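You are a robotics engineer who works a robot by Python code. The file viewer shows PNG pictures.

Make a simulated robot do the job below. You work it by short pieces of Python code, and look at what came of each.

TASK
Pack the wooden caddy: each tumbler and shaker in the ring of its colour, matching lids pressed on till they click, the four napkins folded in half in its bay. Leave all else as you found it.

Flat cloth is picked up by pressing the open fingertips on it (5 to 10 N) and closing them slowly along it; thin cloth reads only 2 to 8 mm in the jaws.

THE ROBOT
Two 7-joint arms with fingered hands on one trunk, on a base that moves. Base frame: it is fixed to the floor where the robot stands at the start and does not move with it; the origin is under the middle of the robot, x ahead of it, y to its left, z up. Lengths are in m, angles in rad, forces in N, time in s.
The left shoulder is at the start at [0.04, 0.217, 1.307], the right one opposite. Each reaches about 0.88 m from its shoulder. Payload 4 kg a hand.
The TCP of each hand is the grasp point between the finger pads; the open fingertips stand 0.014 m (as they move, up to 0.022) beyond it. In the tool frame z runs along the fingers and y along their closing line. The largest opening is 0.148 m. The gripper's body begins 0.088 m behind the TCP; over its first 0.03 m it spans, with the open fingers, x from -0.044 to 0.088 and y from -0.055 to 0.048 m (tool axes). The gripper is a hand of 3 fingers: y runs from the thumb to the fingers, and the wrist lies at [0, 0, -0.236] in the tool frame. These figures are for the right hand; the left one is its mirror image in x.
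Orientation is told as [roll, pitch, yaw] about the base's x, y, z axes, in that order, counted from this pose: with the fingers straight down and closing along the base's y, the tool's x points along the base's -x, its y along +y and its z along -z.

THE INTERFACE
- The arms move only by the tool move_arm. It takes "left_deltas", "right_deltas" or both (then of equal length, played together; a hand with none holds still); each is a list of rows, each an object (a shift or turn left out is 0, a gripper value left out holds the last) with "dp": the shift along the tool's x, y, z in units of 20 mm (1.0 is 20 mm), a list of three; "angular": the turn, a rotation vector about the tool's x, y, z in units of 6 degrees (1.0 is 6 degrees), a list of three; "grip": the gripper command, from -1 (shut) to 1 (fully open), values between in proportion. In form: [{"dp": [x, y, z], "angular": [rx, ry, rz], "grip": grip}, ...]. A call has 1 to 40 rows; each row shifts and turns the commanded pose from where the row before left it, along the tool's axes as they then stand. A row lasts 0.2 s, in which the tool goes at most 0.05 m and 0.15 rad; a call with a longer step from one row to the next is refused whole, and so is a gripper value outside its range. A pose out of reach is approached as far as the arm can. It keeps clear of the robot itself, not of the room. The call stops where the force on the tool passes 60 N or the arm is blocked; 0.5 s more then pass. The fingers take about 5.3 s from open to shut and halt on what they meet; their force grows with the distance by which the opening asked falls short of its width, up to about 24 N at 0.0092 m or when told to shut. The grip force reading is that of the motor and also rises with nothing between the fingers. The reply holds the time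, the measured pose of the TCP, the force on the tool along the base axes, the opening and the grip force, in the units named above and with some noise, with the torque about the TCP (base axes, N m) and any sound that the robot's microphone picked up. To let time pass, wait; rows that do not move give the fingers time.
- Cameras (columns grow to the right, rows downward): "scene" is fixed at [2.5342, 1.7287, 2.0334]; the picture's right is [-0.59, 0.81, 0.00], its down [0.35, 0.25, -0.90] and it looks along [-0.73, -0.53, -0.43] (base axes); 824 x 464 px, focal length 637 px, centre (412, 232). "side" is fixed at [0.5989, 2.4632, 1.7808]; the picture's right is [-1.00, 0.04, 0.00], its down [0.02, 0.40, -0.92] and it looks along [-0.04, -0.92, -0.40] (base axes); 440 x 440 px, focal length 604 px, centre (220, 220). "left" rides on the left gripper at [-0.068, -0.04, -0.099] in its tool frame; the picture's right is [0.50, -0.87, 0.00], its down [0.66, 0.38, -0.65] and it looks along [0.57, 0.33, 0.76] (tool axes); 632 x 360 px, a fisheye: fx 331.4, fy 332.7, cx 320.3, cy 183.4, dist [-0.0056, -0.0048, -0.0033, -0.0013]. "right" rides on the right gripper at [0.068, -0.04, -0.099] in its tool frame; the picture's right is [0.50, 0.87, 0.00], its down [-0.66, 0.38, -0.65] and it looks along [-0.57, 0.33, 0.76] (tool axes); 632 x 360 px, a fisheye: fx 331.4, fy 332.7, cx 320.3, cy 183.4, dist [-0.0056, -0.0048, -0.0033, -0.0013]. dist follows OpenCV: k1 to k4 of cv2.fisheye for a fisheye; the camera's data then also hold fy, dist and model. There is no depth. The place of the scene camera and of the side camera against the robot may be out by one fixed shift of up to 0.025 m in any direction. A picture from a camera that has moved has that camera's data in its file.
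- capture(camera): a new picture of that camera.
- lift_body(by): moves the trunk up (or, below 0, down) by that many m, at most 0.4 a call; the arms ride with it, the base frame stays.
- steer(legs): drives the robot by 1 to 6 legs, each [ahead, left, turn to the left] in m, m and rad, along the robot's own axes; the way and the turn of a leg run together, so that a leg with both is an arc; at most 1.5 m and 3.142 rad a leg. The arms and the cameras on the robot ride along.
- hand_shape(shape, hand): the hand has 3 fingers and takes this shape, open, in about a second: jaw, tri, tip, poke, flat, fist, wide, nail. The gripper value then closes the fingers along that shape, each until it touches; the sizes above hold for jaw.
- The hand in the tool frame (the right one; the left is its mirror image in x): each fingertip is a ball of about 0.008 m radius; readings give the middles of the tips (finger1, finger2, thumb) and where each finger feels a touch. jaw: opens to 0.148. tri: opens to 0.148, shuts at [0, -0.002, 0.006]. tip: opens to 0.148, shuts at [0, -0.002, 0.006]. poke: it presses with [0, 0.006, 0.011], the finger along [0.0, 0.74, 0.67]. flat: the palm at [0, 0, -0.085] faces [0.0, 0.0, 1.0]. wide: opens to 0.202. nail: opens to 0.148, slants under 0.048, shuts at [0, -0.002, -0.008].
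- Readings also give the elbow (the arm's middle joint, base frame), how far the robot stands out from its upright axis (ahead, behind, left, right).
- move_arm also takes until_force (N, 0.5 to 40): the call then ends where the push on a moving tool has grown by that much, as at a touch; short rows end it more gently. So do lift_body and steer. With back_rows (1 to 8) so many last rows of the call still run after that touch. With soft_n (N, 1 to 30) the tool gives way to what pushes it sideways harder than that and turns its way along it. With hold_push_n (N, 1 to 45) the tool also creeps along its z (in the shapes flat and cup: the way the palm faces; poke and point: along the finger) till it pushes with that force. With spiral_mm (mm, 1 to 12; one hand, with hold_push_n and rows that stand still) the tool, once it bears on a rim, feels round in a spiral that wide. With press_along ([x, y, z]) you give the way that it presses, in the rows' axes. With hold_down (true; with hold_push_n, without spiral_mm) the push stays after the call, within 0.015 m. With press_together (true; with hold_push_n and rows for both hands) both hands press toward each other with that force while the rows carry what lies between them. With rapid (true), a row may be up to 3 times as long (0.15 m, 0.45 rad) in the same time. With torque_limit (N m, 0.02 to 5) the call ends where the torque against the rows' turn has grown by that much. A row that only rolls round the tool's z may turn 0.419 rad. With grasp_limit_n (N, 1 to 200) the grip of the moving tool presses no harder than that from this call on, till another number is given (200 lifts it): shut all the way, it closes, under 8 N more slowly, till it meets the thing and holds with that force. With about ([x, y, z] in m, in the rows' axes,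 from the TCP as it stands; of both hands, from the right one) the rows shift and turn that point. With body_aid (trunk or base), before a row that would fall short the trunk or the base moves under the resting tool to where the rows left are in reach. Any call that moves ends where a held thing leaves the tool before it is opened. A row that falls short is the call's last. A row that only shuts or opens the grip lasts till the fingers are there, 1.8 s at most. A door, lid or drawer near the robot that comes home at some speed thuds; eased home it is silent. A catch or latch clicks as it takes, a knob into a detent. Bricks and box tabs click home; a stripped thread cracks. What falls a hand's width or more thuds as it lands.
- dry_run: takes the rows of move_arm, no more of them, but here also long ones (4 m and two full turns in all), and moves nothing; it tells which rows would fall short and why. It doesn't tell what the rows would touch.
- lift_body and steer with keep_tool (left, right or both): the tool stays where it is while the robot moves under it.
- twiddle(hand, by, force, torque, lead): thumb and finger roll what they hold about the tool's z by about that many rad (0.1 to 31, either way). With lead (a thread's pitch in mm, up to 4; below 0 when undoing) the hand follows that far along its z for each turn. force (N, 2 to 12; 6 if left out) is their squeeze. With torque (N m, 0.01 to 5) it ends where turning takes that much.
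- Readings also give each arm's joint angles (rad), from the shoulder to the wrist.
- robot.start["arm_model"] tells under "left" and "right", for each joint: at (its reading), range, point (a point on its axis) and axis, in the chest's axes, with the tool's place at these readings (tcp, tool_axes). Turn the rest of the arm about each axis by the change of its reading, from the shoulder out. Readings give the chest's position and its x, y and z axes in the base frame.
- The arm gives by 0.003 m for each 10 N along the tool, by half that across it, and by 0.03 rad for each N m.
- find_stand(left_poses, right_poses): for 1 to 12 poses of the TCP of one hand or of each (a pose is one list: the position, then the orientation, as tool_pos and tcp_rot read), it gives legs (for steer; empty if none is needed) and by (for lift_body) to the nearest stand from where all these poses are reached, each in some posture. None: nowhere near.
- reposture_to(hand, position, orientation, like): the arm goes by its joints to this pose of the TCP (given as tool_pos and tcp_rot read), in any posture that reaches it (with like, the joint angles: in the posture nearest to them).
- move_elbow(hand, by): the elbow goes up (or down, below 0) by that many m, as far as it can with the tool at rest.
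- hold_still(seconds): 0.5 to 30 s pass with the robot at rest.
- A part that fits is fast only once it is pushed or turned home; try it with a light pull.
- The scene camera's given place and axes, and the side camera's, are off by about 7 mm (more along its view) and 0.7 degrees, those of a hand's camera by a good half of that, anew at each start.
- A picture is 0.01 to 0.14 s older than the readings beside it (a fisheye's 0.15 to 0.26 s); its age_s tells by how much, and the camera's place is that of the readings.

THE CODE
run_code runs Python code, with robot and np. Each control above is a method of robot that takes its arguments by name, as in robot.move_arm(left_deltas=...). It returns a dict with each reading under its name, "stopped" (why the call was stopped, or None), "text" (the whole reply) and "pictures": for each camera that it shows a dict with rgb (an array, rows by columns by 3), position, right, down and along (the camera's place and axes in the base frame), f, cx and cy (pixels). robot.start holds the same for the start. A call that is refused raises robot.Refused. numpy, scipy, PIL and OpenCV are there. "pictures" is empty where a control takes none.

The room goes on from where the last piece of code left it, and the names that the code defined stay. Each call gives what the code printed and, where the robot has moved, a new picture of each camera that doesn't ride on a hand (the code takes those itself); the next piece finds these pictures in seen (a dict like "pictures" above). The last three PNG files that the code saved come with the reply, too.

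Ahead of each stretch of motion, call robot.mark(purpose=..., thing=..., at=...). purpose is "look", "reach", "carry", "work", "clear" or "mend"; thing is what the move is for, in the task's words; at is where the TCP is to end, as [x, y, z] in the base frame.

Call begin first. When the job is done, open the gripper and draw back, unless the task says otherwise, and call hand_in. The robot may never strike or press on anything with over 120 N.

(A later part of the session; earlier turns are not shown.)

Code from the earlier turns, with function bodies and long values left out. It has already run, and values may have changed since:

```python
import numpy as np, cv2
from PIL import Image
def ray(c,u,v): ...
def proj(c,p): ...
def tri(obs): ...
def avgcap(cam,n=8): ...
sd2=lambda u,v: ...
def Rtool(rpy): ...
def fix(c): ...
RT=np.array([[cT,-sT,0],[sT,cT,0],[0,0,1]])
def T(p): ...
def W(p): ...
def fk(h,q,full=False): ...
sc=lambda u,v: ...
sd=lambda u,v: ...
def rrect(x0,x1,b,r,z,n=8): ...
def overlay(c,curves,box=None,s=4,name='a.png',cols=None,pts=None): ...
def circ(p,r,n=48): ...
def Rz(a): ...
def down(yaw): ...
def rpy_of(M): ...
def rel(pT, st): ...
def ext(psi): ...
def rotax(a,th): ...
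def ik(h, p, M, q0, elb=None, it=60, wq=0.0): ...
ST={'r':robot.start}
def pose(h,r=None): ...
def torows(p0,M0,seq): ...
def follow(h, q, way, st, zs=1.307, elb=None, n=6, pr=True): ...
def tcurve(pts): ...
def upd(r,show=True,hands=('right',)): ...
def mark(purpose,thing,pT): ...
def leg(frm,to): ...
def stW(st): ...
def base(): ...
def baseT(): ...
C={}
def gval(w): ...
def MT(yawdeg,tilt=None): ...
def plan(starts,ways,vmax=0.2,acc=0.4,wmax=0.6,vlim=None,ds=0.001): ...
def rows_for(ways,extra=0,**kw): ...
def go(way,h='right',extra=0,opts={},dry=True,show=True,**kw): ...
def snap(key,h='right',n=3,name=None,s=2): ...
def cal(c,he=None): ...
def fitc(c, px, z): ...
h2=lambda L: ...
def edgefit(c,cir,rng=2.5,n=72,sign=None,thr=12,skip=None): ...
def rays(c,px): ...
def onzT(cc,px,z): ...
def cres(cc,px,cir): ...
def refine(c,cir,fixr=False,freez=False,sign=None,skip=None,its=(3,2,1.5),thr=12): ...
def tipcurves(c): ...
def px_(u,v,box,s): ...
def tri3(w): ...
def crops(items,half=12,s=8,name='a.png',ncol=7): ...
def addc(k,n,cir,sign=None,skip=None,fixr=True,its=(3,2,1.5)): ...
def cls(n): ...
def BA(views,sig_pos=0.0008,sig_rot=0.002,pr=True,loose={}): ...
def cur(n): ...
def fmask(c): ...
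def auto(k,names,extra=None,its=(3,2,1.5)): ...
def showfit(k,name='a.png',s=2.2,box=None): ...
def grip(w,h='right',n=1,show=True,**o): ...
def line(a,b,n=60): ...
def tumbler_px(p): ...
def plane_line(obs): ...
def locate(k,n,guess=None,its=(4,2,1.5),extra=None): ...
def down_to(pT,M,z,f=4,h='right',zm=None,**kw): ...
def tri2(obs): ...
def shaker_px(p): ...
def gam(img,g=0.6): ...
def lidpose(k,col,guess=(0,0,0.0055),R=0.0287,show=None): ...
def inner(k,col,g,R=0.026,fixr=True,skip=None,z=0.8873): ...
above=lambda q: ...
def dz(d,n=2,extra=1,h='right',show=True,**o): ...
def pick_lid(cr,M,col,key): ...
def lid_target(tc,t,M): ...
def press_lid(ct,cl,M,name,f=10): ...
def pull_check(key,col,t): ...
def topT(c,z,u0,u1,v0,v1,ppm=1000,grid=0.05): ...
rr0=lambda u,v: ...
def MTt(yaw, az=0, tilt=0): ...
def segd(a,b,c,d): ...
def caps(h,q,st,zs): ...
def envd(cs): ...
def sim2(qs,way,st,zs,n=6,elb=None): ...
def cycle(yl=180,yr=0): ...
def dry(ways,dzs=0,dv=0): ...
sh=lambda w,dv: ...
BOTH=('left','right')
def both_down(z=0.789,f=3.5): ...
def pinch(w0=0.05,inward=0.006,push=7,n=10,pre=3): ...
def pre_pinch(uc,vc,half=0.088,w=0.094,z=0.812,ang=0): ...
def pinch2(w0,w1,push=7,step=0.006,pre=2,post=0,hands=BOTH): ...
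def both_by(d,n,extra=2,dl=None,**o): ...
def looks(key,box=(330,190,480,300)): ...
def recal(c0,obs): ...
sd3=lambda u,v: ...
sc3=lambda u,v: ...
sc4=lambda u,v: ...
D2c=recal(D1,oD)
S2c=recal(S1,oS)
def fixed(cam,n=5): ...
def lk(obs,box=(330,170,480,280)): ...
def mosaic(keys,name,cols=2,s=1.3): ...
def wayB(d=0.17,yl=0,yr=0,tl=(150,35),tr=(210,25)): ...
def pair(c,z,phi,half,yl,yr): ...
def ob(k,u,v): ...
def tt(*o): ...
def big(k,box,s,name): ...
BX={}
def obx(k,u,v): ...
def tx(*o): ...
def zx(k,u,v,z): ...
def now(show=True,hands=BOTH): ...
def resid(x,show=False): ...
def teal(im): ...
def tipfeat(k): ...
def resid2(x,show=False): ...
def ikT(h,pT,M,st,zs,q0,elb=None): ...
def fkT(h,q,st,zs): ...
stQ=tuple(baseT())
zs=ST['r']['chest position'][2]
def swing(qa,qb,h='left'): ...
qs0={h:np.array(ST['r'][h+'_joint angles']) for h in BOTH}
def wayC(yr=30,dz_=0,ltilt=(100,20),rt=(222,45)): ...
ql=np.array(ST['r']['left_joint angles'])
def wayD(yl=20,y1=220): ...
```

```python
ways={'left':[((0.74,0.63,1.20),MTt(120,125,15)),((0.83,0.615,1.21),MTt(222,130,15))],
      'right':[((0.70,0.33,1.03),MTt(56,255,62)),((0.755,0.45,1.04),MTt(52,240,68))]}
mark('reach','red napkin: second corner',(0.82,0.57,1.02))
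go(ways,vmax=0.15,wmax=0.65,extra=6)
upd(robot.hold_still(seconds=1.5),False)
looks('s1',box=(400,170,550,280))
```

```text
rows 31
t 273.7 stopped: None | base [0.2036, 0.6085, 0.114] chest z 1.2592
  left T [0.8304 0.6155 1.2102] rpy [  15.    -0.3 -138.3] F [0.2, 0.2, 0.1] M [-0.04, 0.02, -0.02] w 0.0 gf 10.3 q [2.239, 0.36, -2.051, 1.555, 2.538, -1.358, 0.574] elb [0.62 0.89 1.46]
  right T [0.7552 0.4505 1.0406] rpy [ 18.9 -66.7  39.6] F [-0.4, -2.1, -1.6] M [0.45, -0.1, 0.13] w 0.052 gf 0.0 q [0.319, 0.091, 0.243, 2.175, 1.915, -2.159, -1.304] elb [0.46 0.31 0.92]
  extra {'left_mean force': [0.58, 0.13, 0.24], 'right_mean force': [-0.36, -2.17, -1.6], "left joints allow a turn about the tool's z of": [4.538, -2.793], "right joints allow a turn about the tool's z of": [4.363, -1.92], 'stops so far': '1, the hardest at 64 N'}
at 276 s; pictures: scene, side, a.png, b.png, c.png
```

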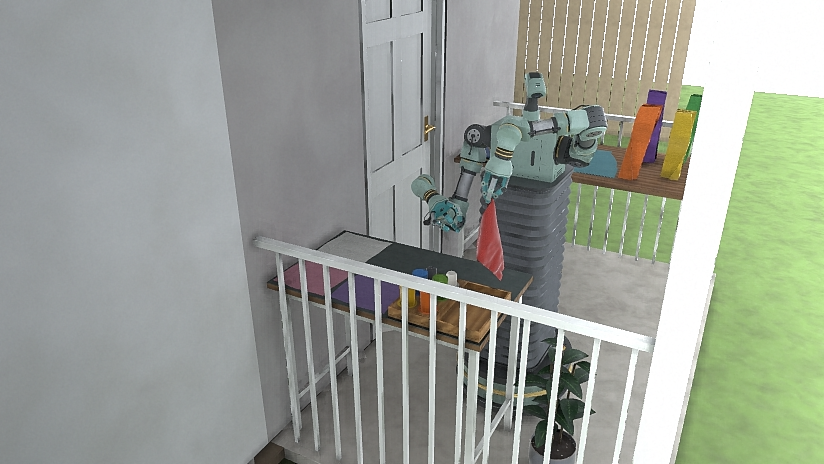

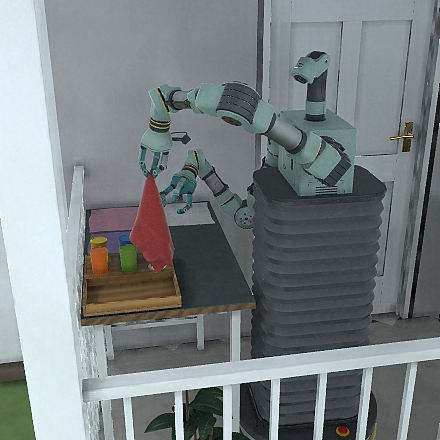

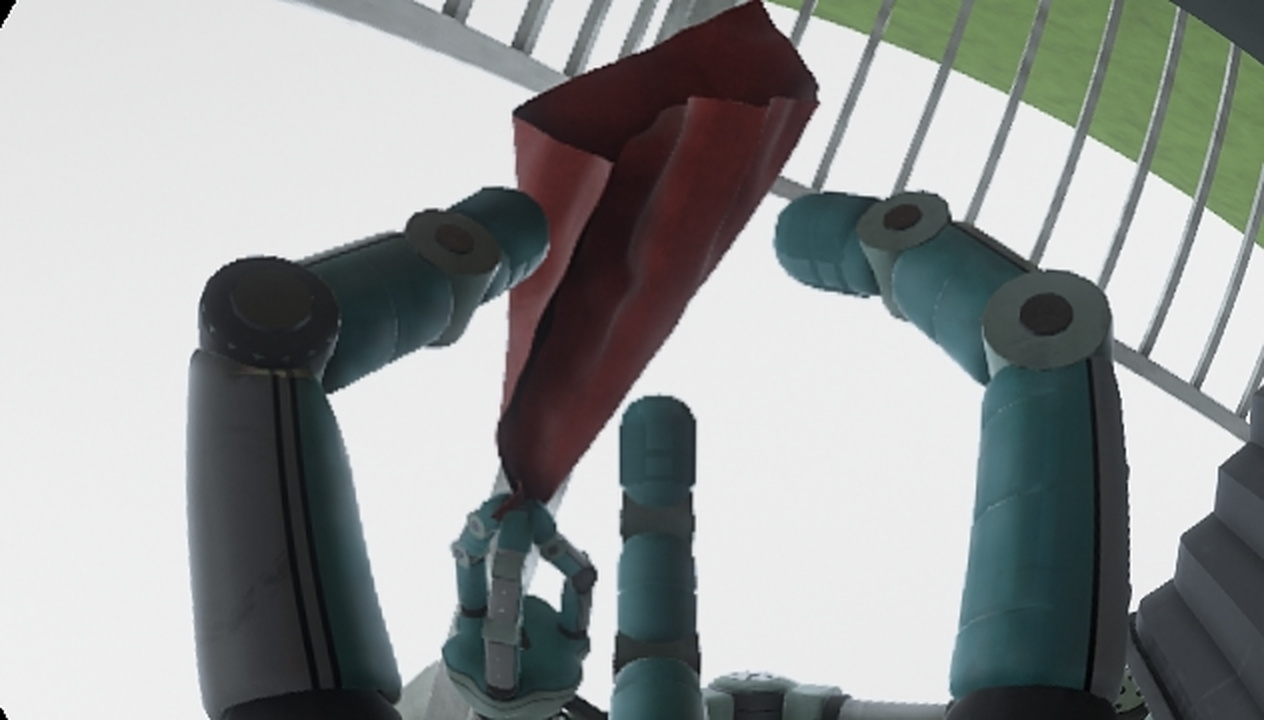

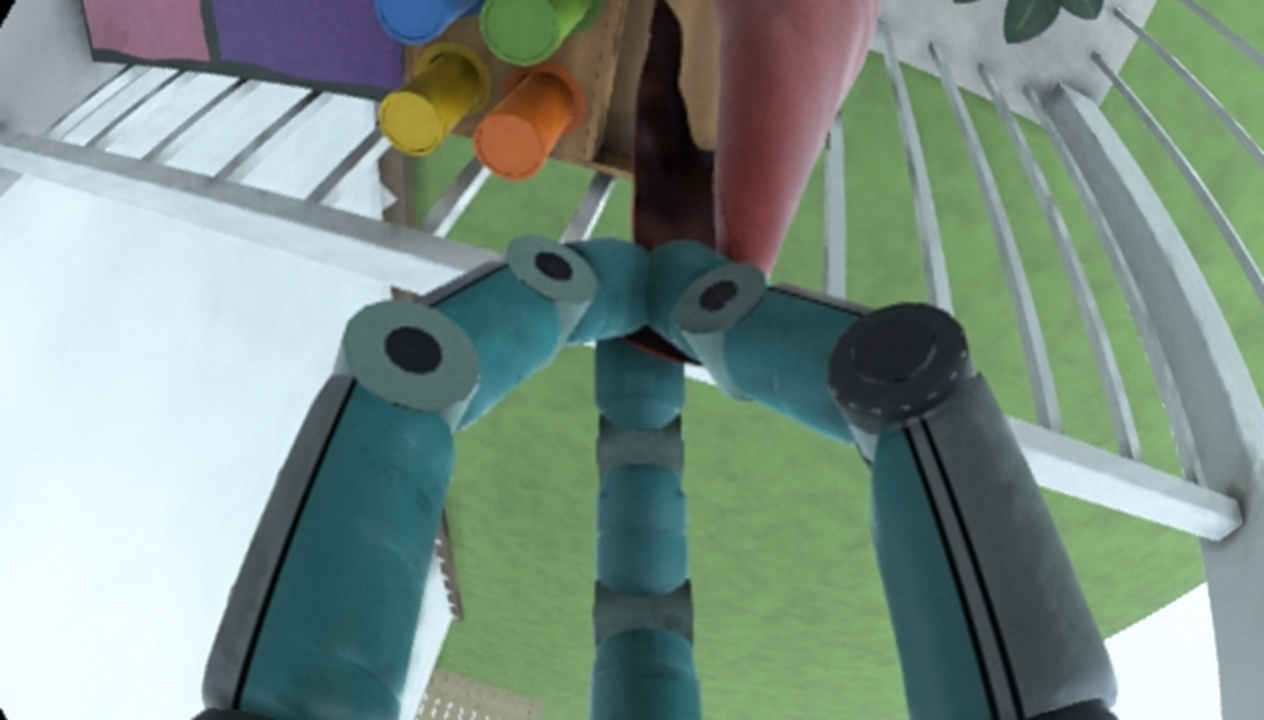

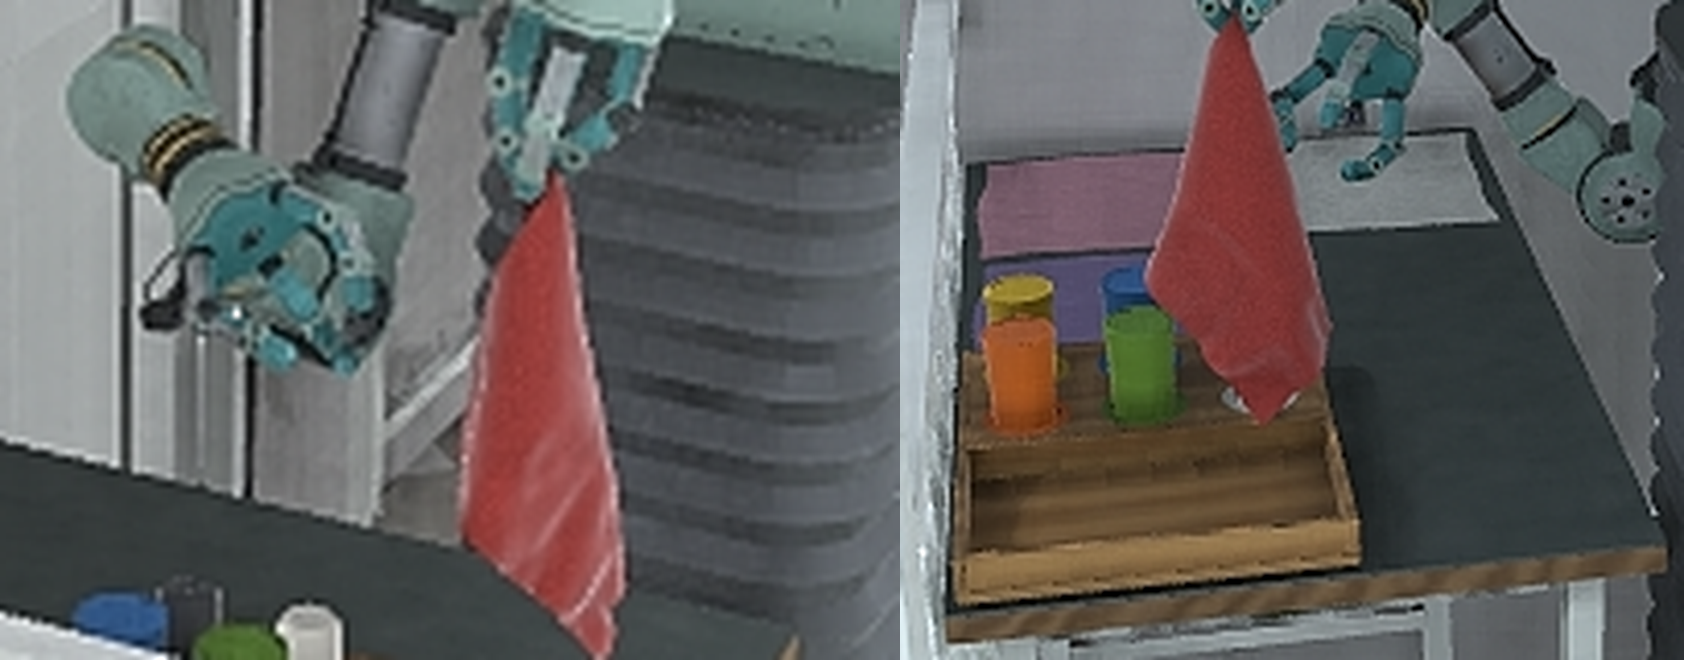

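```python
snap('s2l','left',n=4); snap('s2r',n=4); C['s2s']=avgcap('scene',8); C['s2d']=avgcap('side',8)
big('s2r',(235,0,425,270),5,'a.png'); big('s2l',(290,0,460,150),6,'b.png')
big('s2s',(465,195,525,285),11,'x.png'); big('s2d',(120,170,180,280),9,'y.png')
Image.fromarray(np.hstack([np.array(Image.open('x.png')),np.array(Image.open('y.png'))])).save('c.png')
c=cal(C['s2r']); o,d=ray(c,*h2([(612,162)])[0]); pl=pose('left')[0]
for t in np.arange(0.20,0.34,0.015):
    p=o+d/np.linalg.norm(d)*t; print(np.round(T(p),3),round(np.linalg.norm(p-pl),3),'scene',np.round((proj(S2c,p)+.5-[465,195])*11),'side',np.round((proj(D2c,p)+.5-[120,170])*9+[660,0]),'left',np.round((proj(cal(C['s2l']),p)+.5-[290,0])*6))
```

```text
[0.805 0.514 1.015] 0.222 scene [-17. 492.] side [1025.  435.] left [-153. -288.]
[0.811 0.528 1.015] 0.215 scene [ 13. 507.] side [1012.  451.] left [ -69. -236.]
[0.817 0.542 1.015] 0.209 scene [ 44. 523.] side [999. 466.] left [  16. -181.]
[0.824 0.555 1.015] 0.204 scene [ 74. 538.] side [985. 482.] left [ 101. -125.]
[0.83  0.569 1.015] 0.201 scene [105. 554.] side [971. 498.] left [185. -66.]
[0.836 0.583 1.015] 0.198 scene [136. 569.] side [957. 514.] left [269.  -5.]
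[0.842 0.596 1.015] 0.196 scene [168. 585.] side [943. 531.] left [353.  57.]
[0.848 0.61  1.016] 0.196 scene [199. 601.] side [929. 547.] left [434. 119.]
[0.854 0.624 1.016] 0.196 scene [231. 617.] side [914. 564.] left [514. 183.]
[0.86  0.637 1.016] 0.198 scene [264. 634.] side [899. 581.] left [592. 247.]
at 276 s; pictures: x.png, y.png, c.png
```

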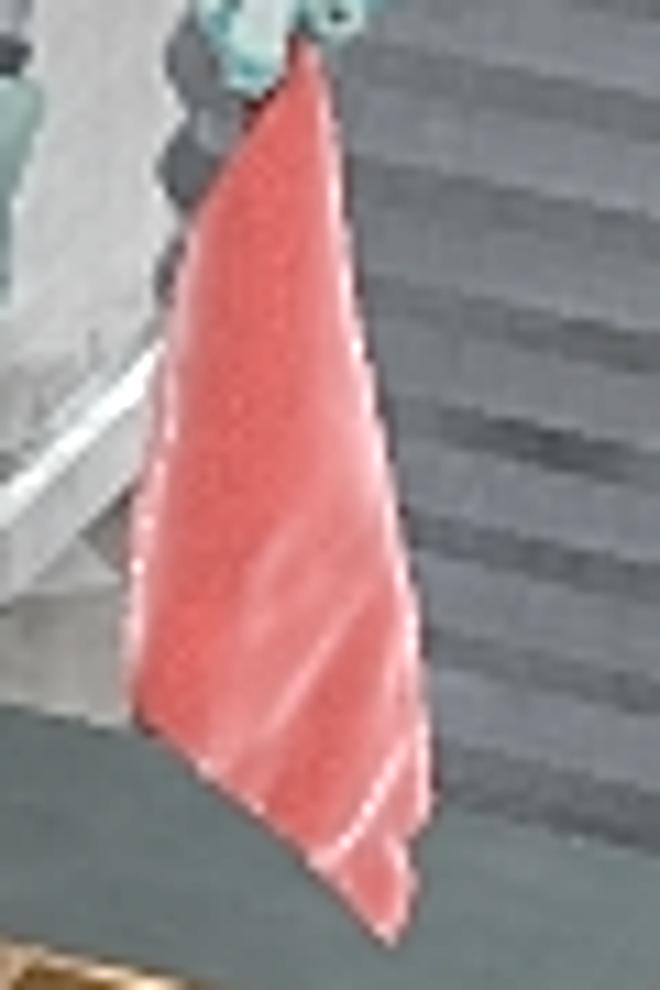

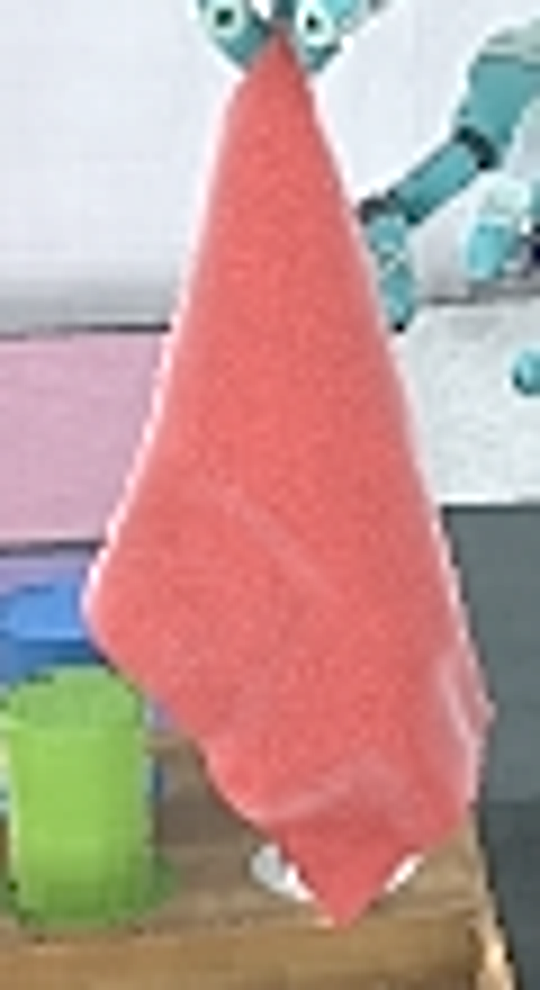

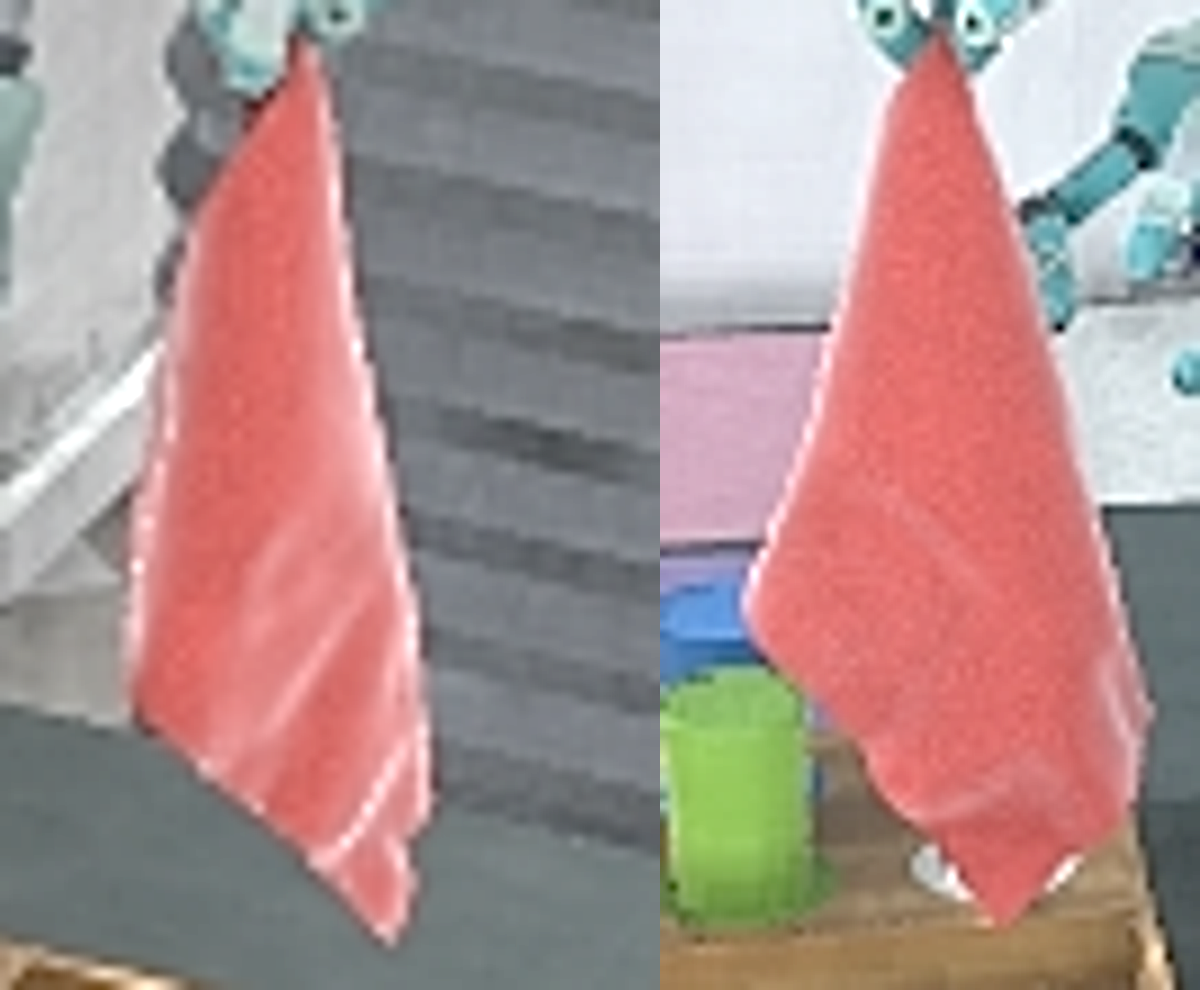

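```python
BX['s2d']=((120-660/9,170,180,280),9)
def r2(k,u,v): return (cal(C[k]),*h2([(u,v)])[0])
p,e=tri([r2('s2r',515,113),obx('s2d',748,610),obx('s2s',135,700)]); print('lobe',np.round(T(p),3),e)
p,e=tri([r2('s2r',760,2),obx('s2d',1003,925),obx('s2s',390,945)]); print('Kd',np.round(T(p),3),e)
p,e=tri([r2('s2r',818,100),obx('s2d',1150,712)]); print('lobe2',np.round(T(p),3),e)
def along_ray(k,u,v,k2,poly):
    # point on the ray of (k,u,v) whose picture in k2 lies nearest to the polyline (2x coordinates)
    c,a,b=r2(k,u,v); o,d=ray(c,a,b); d=d/np.linalg.norm(d); ts=np.arange(0.05,0.5,0.0005); P=o+ts[:,None]*d
    uv=(proj(cal(C[k2]),P)+0.25)*2; poly=np.array(poly,float); Q=np.concatenate([np.linspace(poly[i],poly[i+1],60) for i in range(len(poly)-1)])
    dd=np.linalg.norm(uv[:,None]-Q[None],axis=2).min(1); i=dd.argmin(); return np.round(T(P[i]),3).tolist(),round(float(dd[i]),1),np.round(uv[i]).tolist()
eN=[(662,-30),(655,0),(645,60),(636,110),(633,200)]; eF=[(722,-120),(719,0),(718,140),(716,240)]
for q in [(612,162),(590,215),(565,275),(540,330)]: print('edge n',along_ray('s2r',*q,'s2l',eN))
for q in [(690,98),(672,160),(645,230),(630,290)]: print('edge f',along_ray('s2r',*q,'s2l',eF))
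big('s2r',(235,0,425,270),5,'a.png'); big('s2l',(290,0,460,150),6,'b.png')
```

```text
lobe [0.911 0.617 1.006] [array([ 0.8, -2. ]), array([ 0.1, -1.8]), array([0.5, 1. ])]
Kd [0.833 0.678 0.9  ] [array([-0.6, -1.7]), array([-0. ,  0.1]), array([ 0.3, -0.5])]
lobe2 [0.775 0.63  0.954] [array([-0., -0.]), array([0., 0.])]
edge n ([0.833, 0.577, 1.015], 0.4, [657.0, -11.0])
edge n ([0.836, 0.581, 1.039], 0.2, [653.0, 12.0])
edge n ([0.839, 0.586, 1.067], 0.4, [648.0, 47.0])
edge n ([0.844, 0.59, 1.096], 0.5, [639.0, 91.0])
edge f ([0.819, 0.596, 0.978], 0.6, [720.0, -46.0])
edge f ([0.818, 0.599, 1.006], 0.3, [720.0, -35.0])
edge f ([0.819, 0.604, 1.038], 0.7, [720.0, -10.0])
edge f ([0.817, 0.607, 1.066], 0.7, [719.0, 5.0])
at 276 s; pictures: a.png, b.png
```

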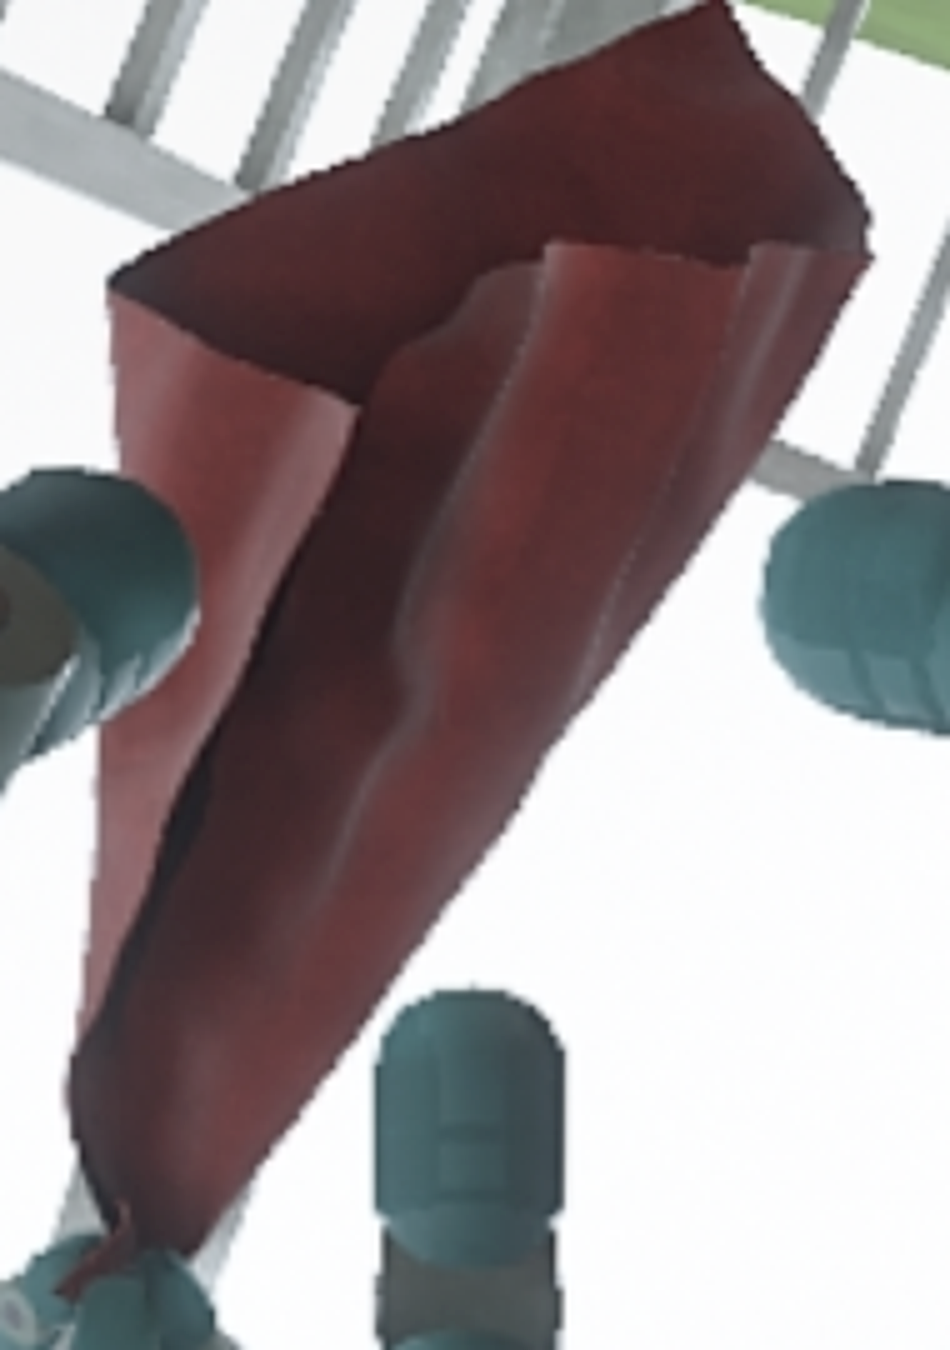

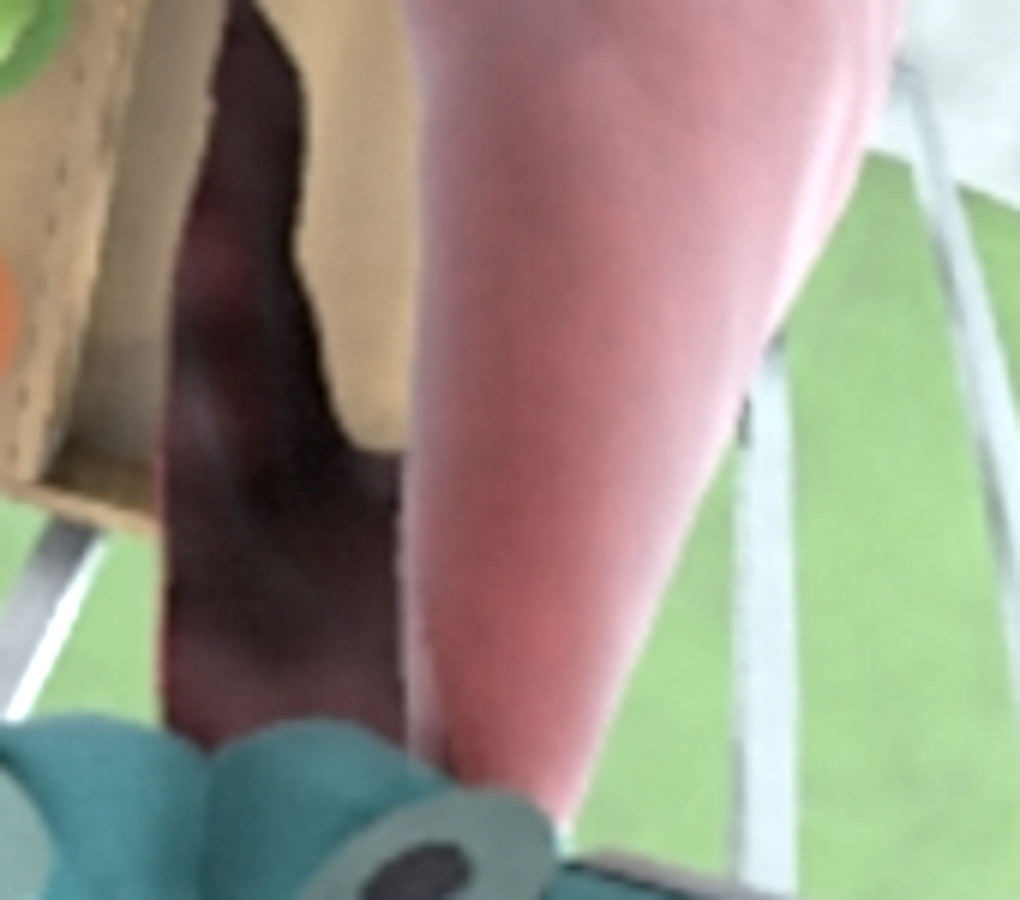

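```python
Mg=MTt(48,228,70); G=np.array([0.852,0.589,1.033])-0.006*Mg[:,2]
e=np.array([np.cos(np.radians(27)),np.sin(np.radians(27)),0])
way=[(G-0.055*e+[0,-0.004,0.004],Mg,0.04),(G,Mg,0.04)]
mark('reach','red napkin: second corner',G)
go(way,vmax=0.12,vlim=[None,0.05],extra=4)
looks('s3',box=(400,170,550,280))
```

```text
rows 16
t 280.0 stopped: None | base [0.2036, 0.6085, 0.114] chest z 1.2589
  right T [0.8483 0.585  1.0347] rpy [ -0.4 -70.   48.2] F [-1.3, -2.0, -1.5] M [0.41, -0.18, 0.09] w 0.0392 gf 0.1 q [0.431, 0.08, -0.335, 1.993, 1.075, -1.401, -1.456] elb [0.5  0.33 0.94]
  extra {'left_mean force': [0.6, 0.25, 0.1], 'right_mean force': [-1.31, -1.88, -1.67], "right joints allow a turn about the tool's z of": [1.222, -4.189], 'stops so far': '1, the hardest at 64 N'}
at 281 s; pictures: scene, side, a.png, b.png, c.png
```

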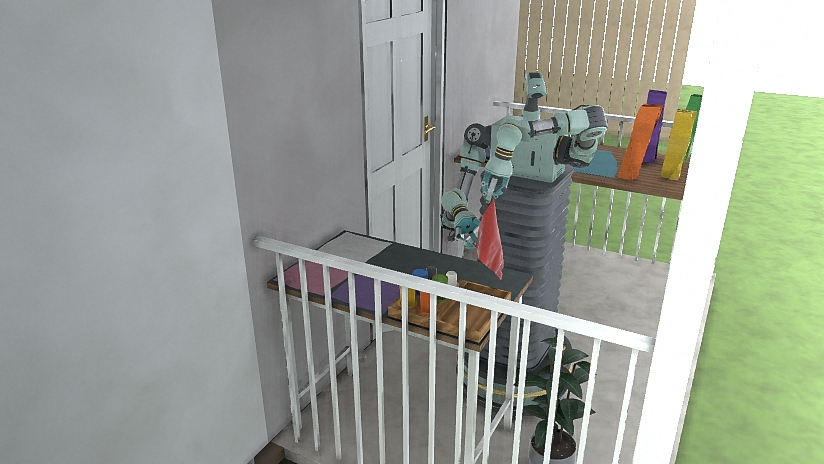

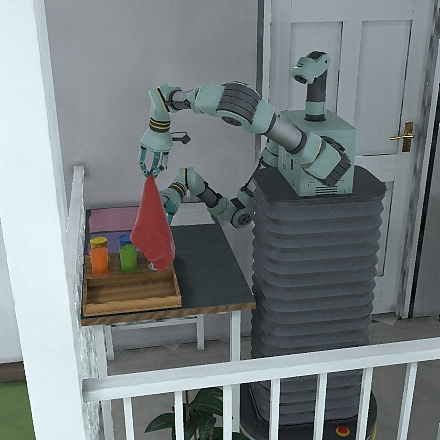

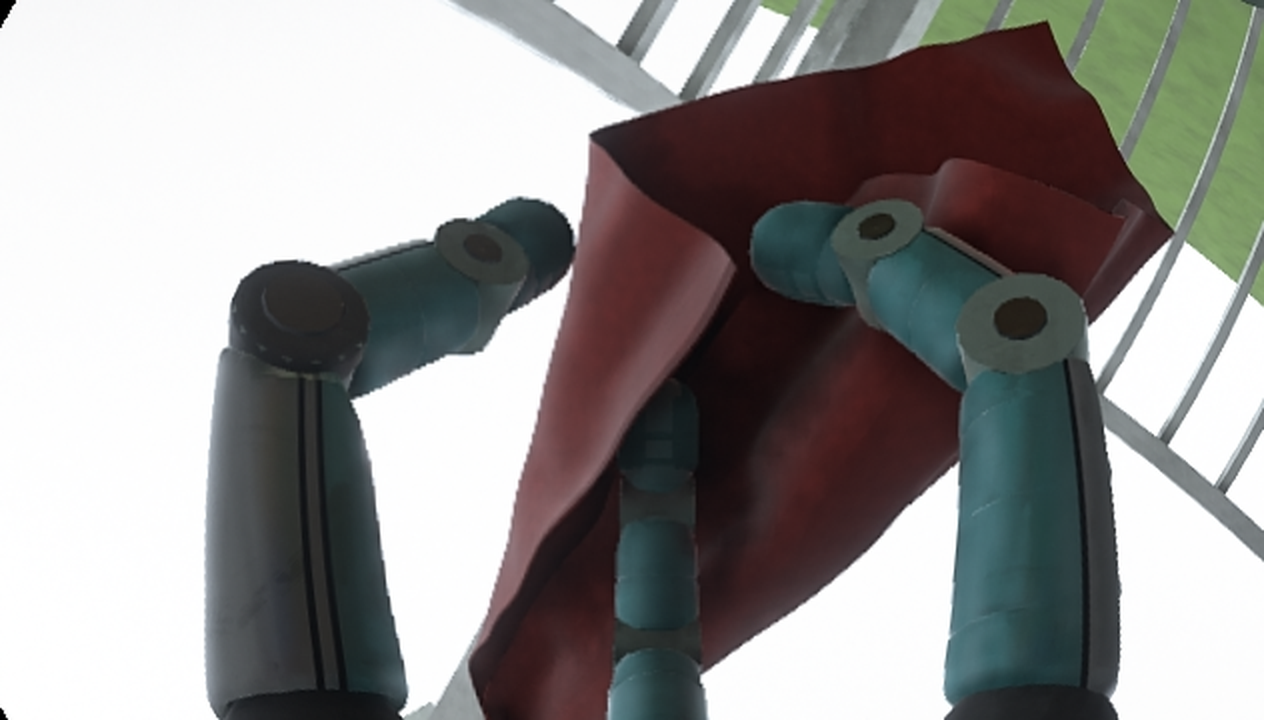

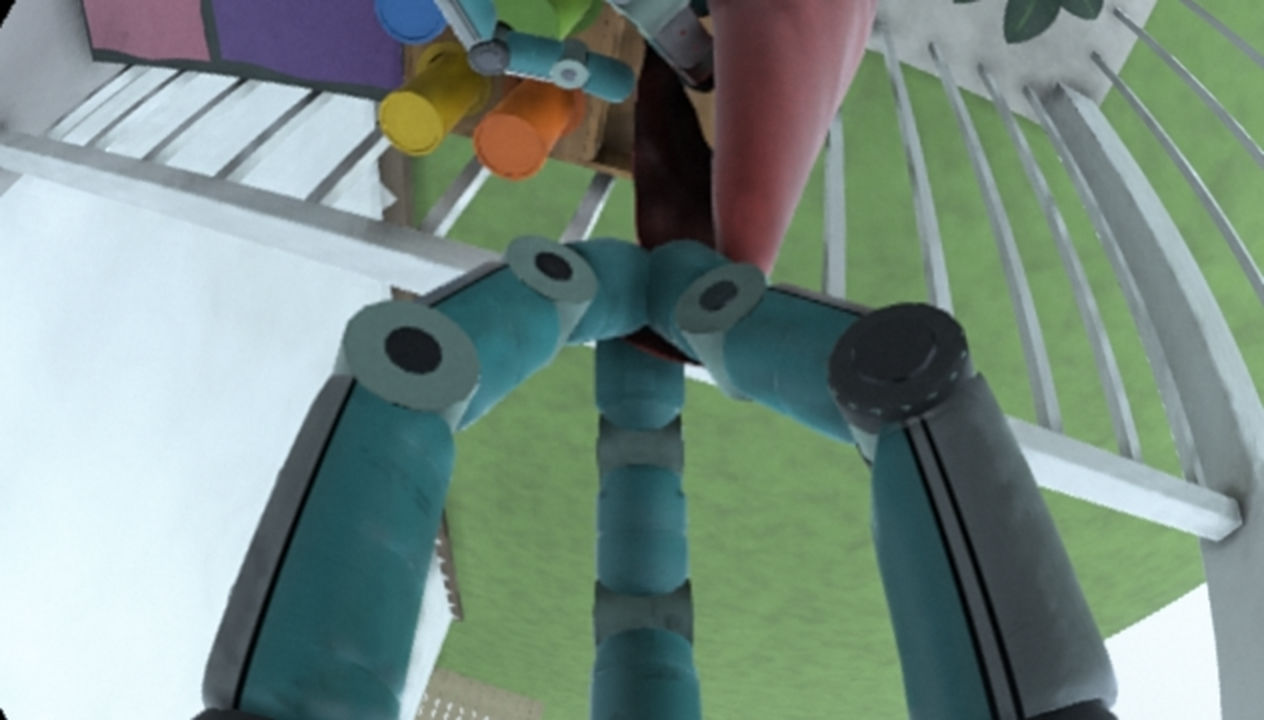

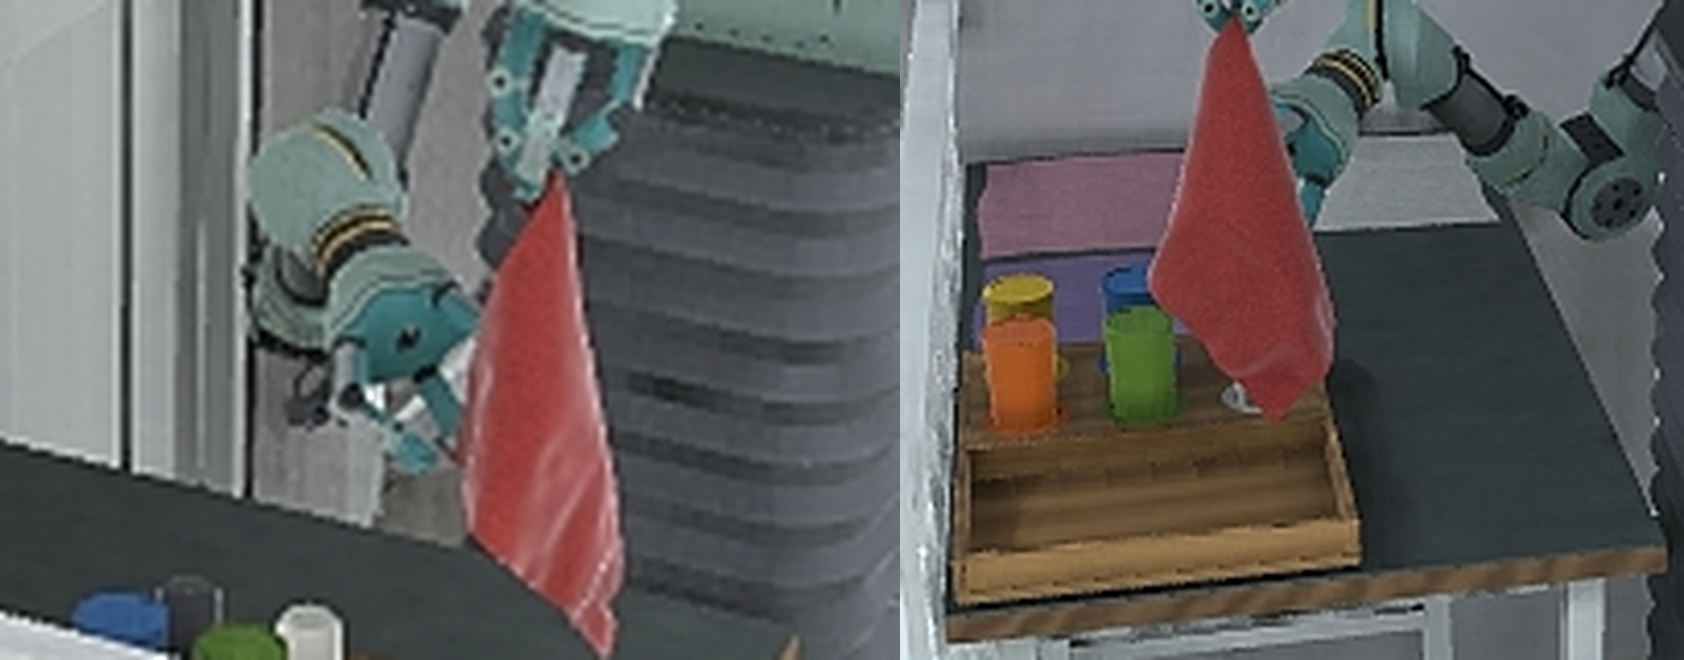

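```python
p,e=tri([r2('s2r',612,162),r2('s3r',735,268)]); print('Kn',np.round(T(p),3),e, 'in tool',np.round(pose('right')[1].T@(p-pose('right')[0]),3))
r=upd(robot.move_arm(right_deltas=[{'grip':-1},{},{},{}],grasp_limit_n=10),True,('right',))
print(r['right_fingertips'])
looks('s4',box=(400,170,550,280))
```

```text
Kn [0.848 0.606 1.017] [array([-1.9,  1.1]), array([ 4.3, -1.5])] in tool [0.011 0.015 0.021]
t 283.1 stopped: None | base [0.2036, 0.6085, 0.114] chest z 1.2589
  right T [0.8484 0.5847 1.0345] rpy [ -0.4 -70.   48.2] F [-1.4, -2.0, -1.5] M [0.43, -0.19, 0.08] w 0.0 gf 9.8 q [0.431, 0.082, -0.335, 1.993, 1.075, -1.401, -1.456] elb [0.5  0.33 0.94]
  extra {'left_mean force': [0.6, 0.3, 0.09], 'right_mean force': [-1.41, -1.92, -1.57], "right joints allow a turn about the tool's z of": [1.222, -4.189], 'stops so far': '1, the hardest at 64 N'}
[[0.0052, 0.0054, 0.007], [-0.0049, 0.0056, 0.0079], [0.0004, -0.0077, 0.0069]]
at 284 s; pictures: scene, side, a.png, b.png, c.png
```

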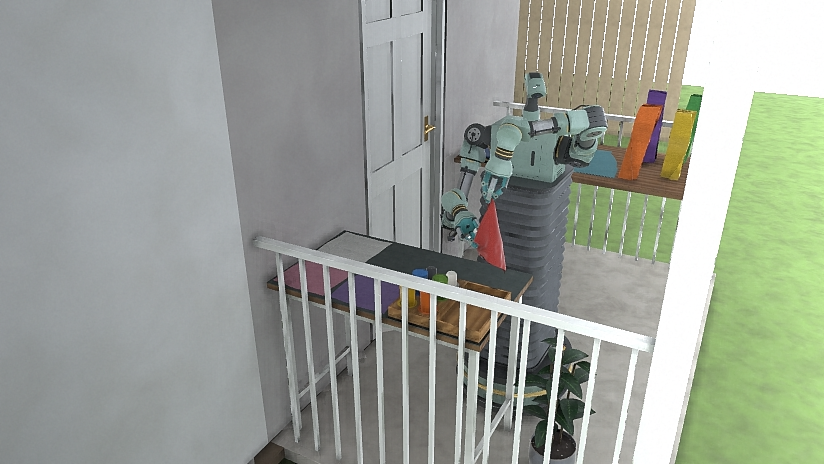

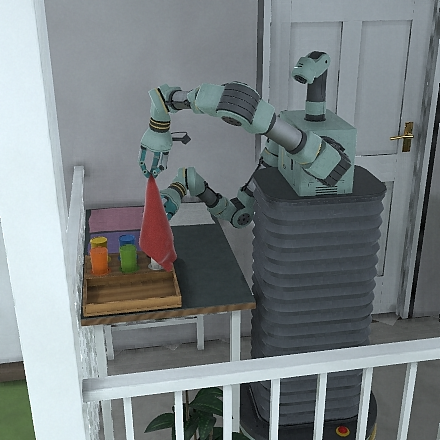

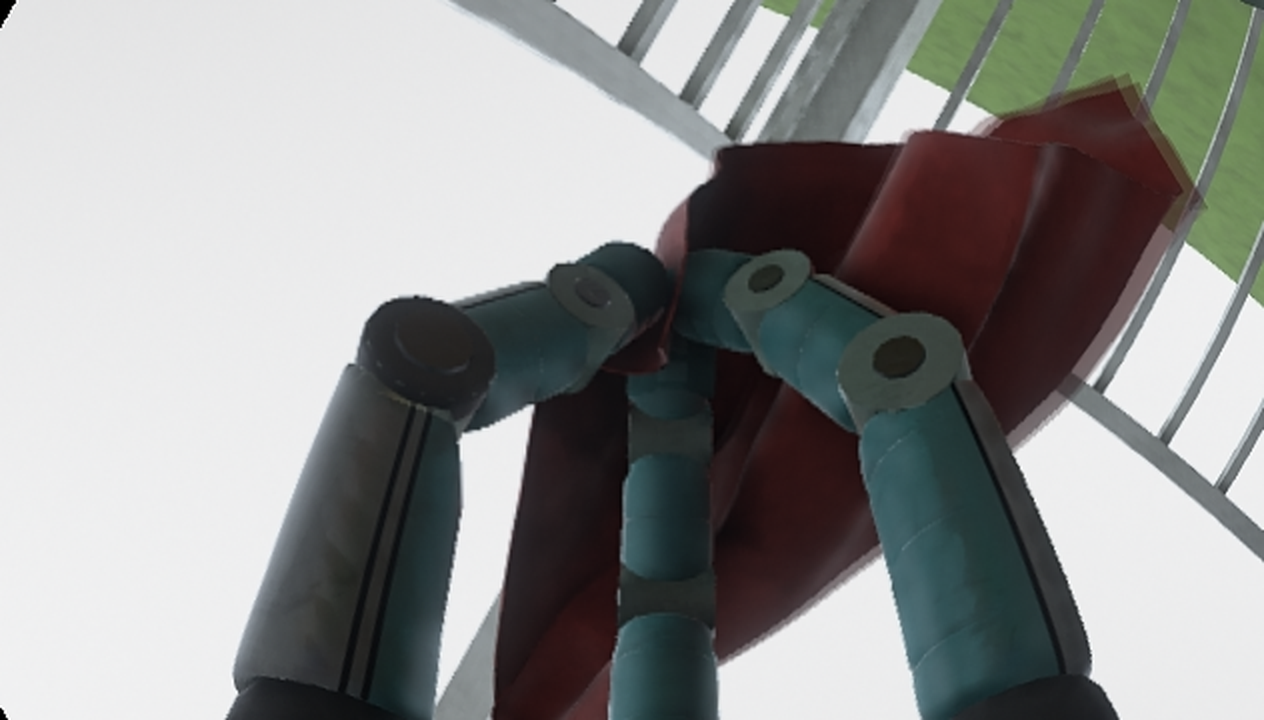

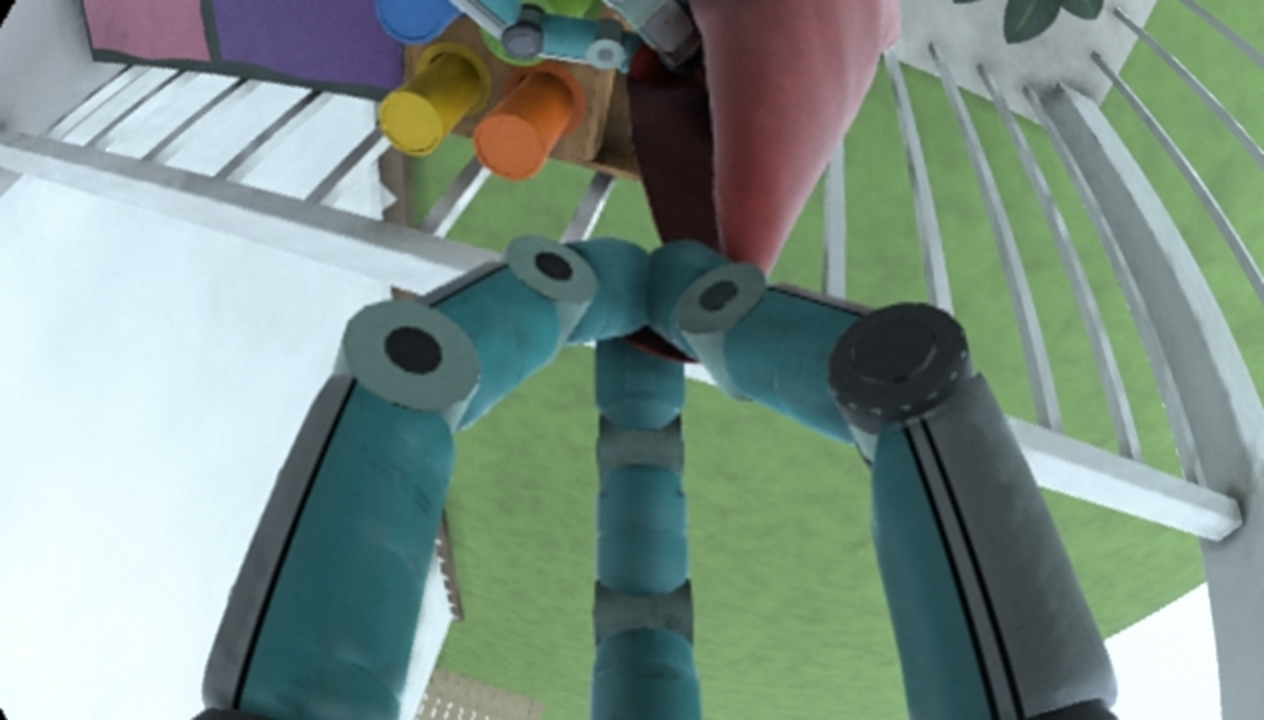

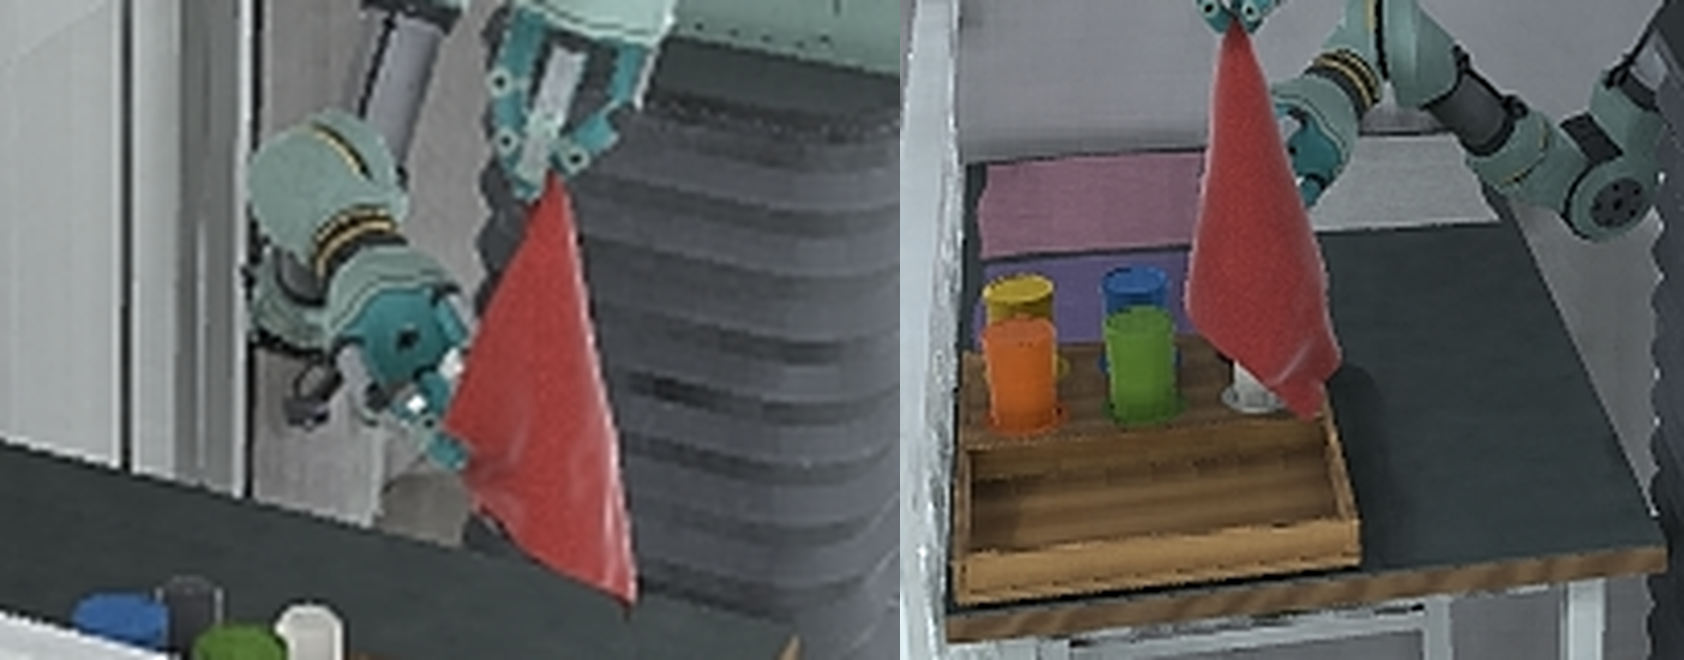

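```python
ways={'left':[((0.90,0.65,1.19),MTt(140,140,20)),((0.97,0.665,1.14),MTt(75,150,30)),((1.01,0.67,1.11),MTt(40,155,35))],
      'right':[((0.82,0.585,1.06),MTt(35,225,55)),((0.815,0.63,1.09),MTt(15,220,35)),((0.82,0.67,1.11),MTt(0,215,20))]}
qs0={h:np.array(ST['r'][h+'_joint angles']) for h in BOTH}
sim2(qs0,[(str(i),{h:ways[h][i] for h in BOTH}) for i in range(3)],stQ,zs)
mark('carry','red napkin',(0.82,0.67,1.11))
go(ways,vmax=0.15,wmax=0.65,extra=6)
looks('s5',box=(420,190,570,300))
```

```text
0 arms 0.091 fing-fing
    left  [ 1.93  0.46 -1.69  1.39  2.26 -1.59 -0.83] err 0.000 mg 0.60(j5) elb [0.66 0.91 1.37] 0.256 fing-rail
    right [ 0.6   0.04 -0.42  2.1   1.2  -1.99 -0.76] err 0.000 mg 0.42(j4) elb [0.55 0.35 0.97] 0.102 up-table
1 arms 0.069 fing-fing
    left  [ 1.66  0.48 -1.45  1.33  1.86 -1.5  -2.06] err 0.000 mg 0.88(j2) elb [0.67 0.92 1.29] 0.176 fing-rail
    right [ 0.94 -0.08 -0.62  1.87  1.64 -2.62  0.24] err 0.000 mg 0.25(j6) elb [0.63 0.39 1.06] 0.144 up-table
2 arms 0.031 wr-hand
    left  [ 1.56  0.45 -1.39  1.25  1.66 -1.38 -2.77] err 0.000 mg 0.23(j7) elb [0.68 0.91 1.26] 0.131 fing-rail
    right [ 1.24 -0.14 -0.83  1.49  1.92 -2.63  0.69] err 0.000 mg 0.23(j6) elb [0.67 0.42 1.16] 0.204 up-cup
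rows 33
t 291.4 stopped: None | base [0.2036, 0.6085, 0.114] chest z 1.258
  left T [1.0096 0.6712 1.1084] rpy [-32.2 -13.9  44.3] F [1.5, 0.3, 1.8] M [0.02, 0.37, -0.05] w 0.0 gf 10.0 q [1.566, 0.45, -1.401, 1.274, 1.656, -1.388, -2.737] elb [0.68 0.91 1.26]
  right T [0.8204 0.6702 1.1101] rpy [ 11.9 -16.3  -1.7] F [-1.1, -0.7, -0.8] M [0.18, -0.2, -0.02] w 0.0 gf 9.9 q [1.332, -0.061, -0.974, 1.527, 1.911, -2.407, 0.621] elb [0.68 0.39 1.19]
  extra {'left_mean force': [1.86, 0.05, 1.77], 'right_mean force': [-1.19, -0.57, -0.78], "left joints allow a turn about the tool's z of": [0.175, -5.76], "right joints allow a turn about the tool's z of": [2.618, -3.84], 'stops so far': '1, the hardest at 64 N'}
at 292 s; pictures: scene, side, a.png, b.png, c.png
```

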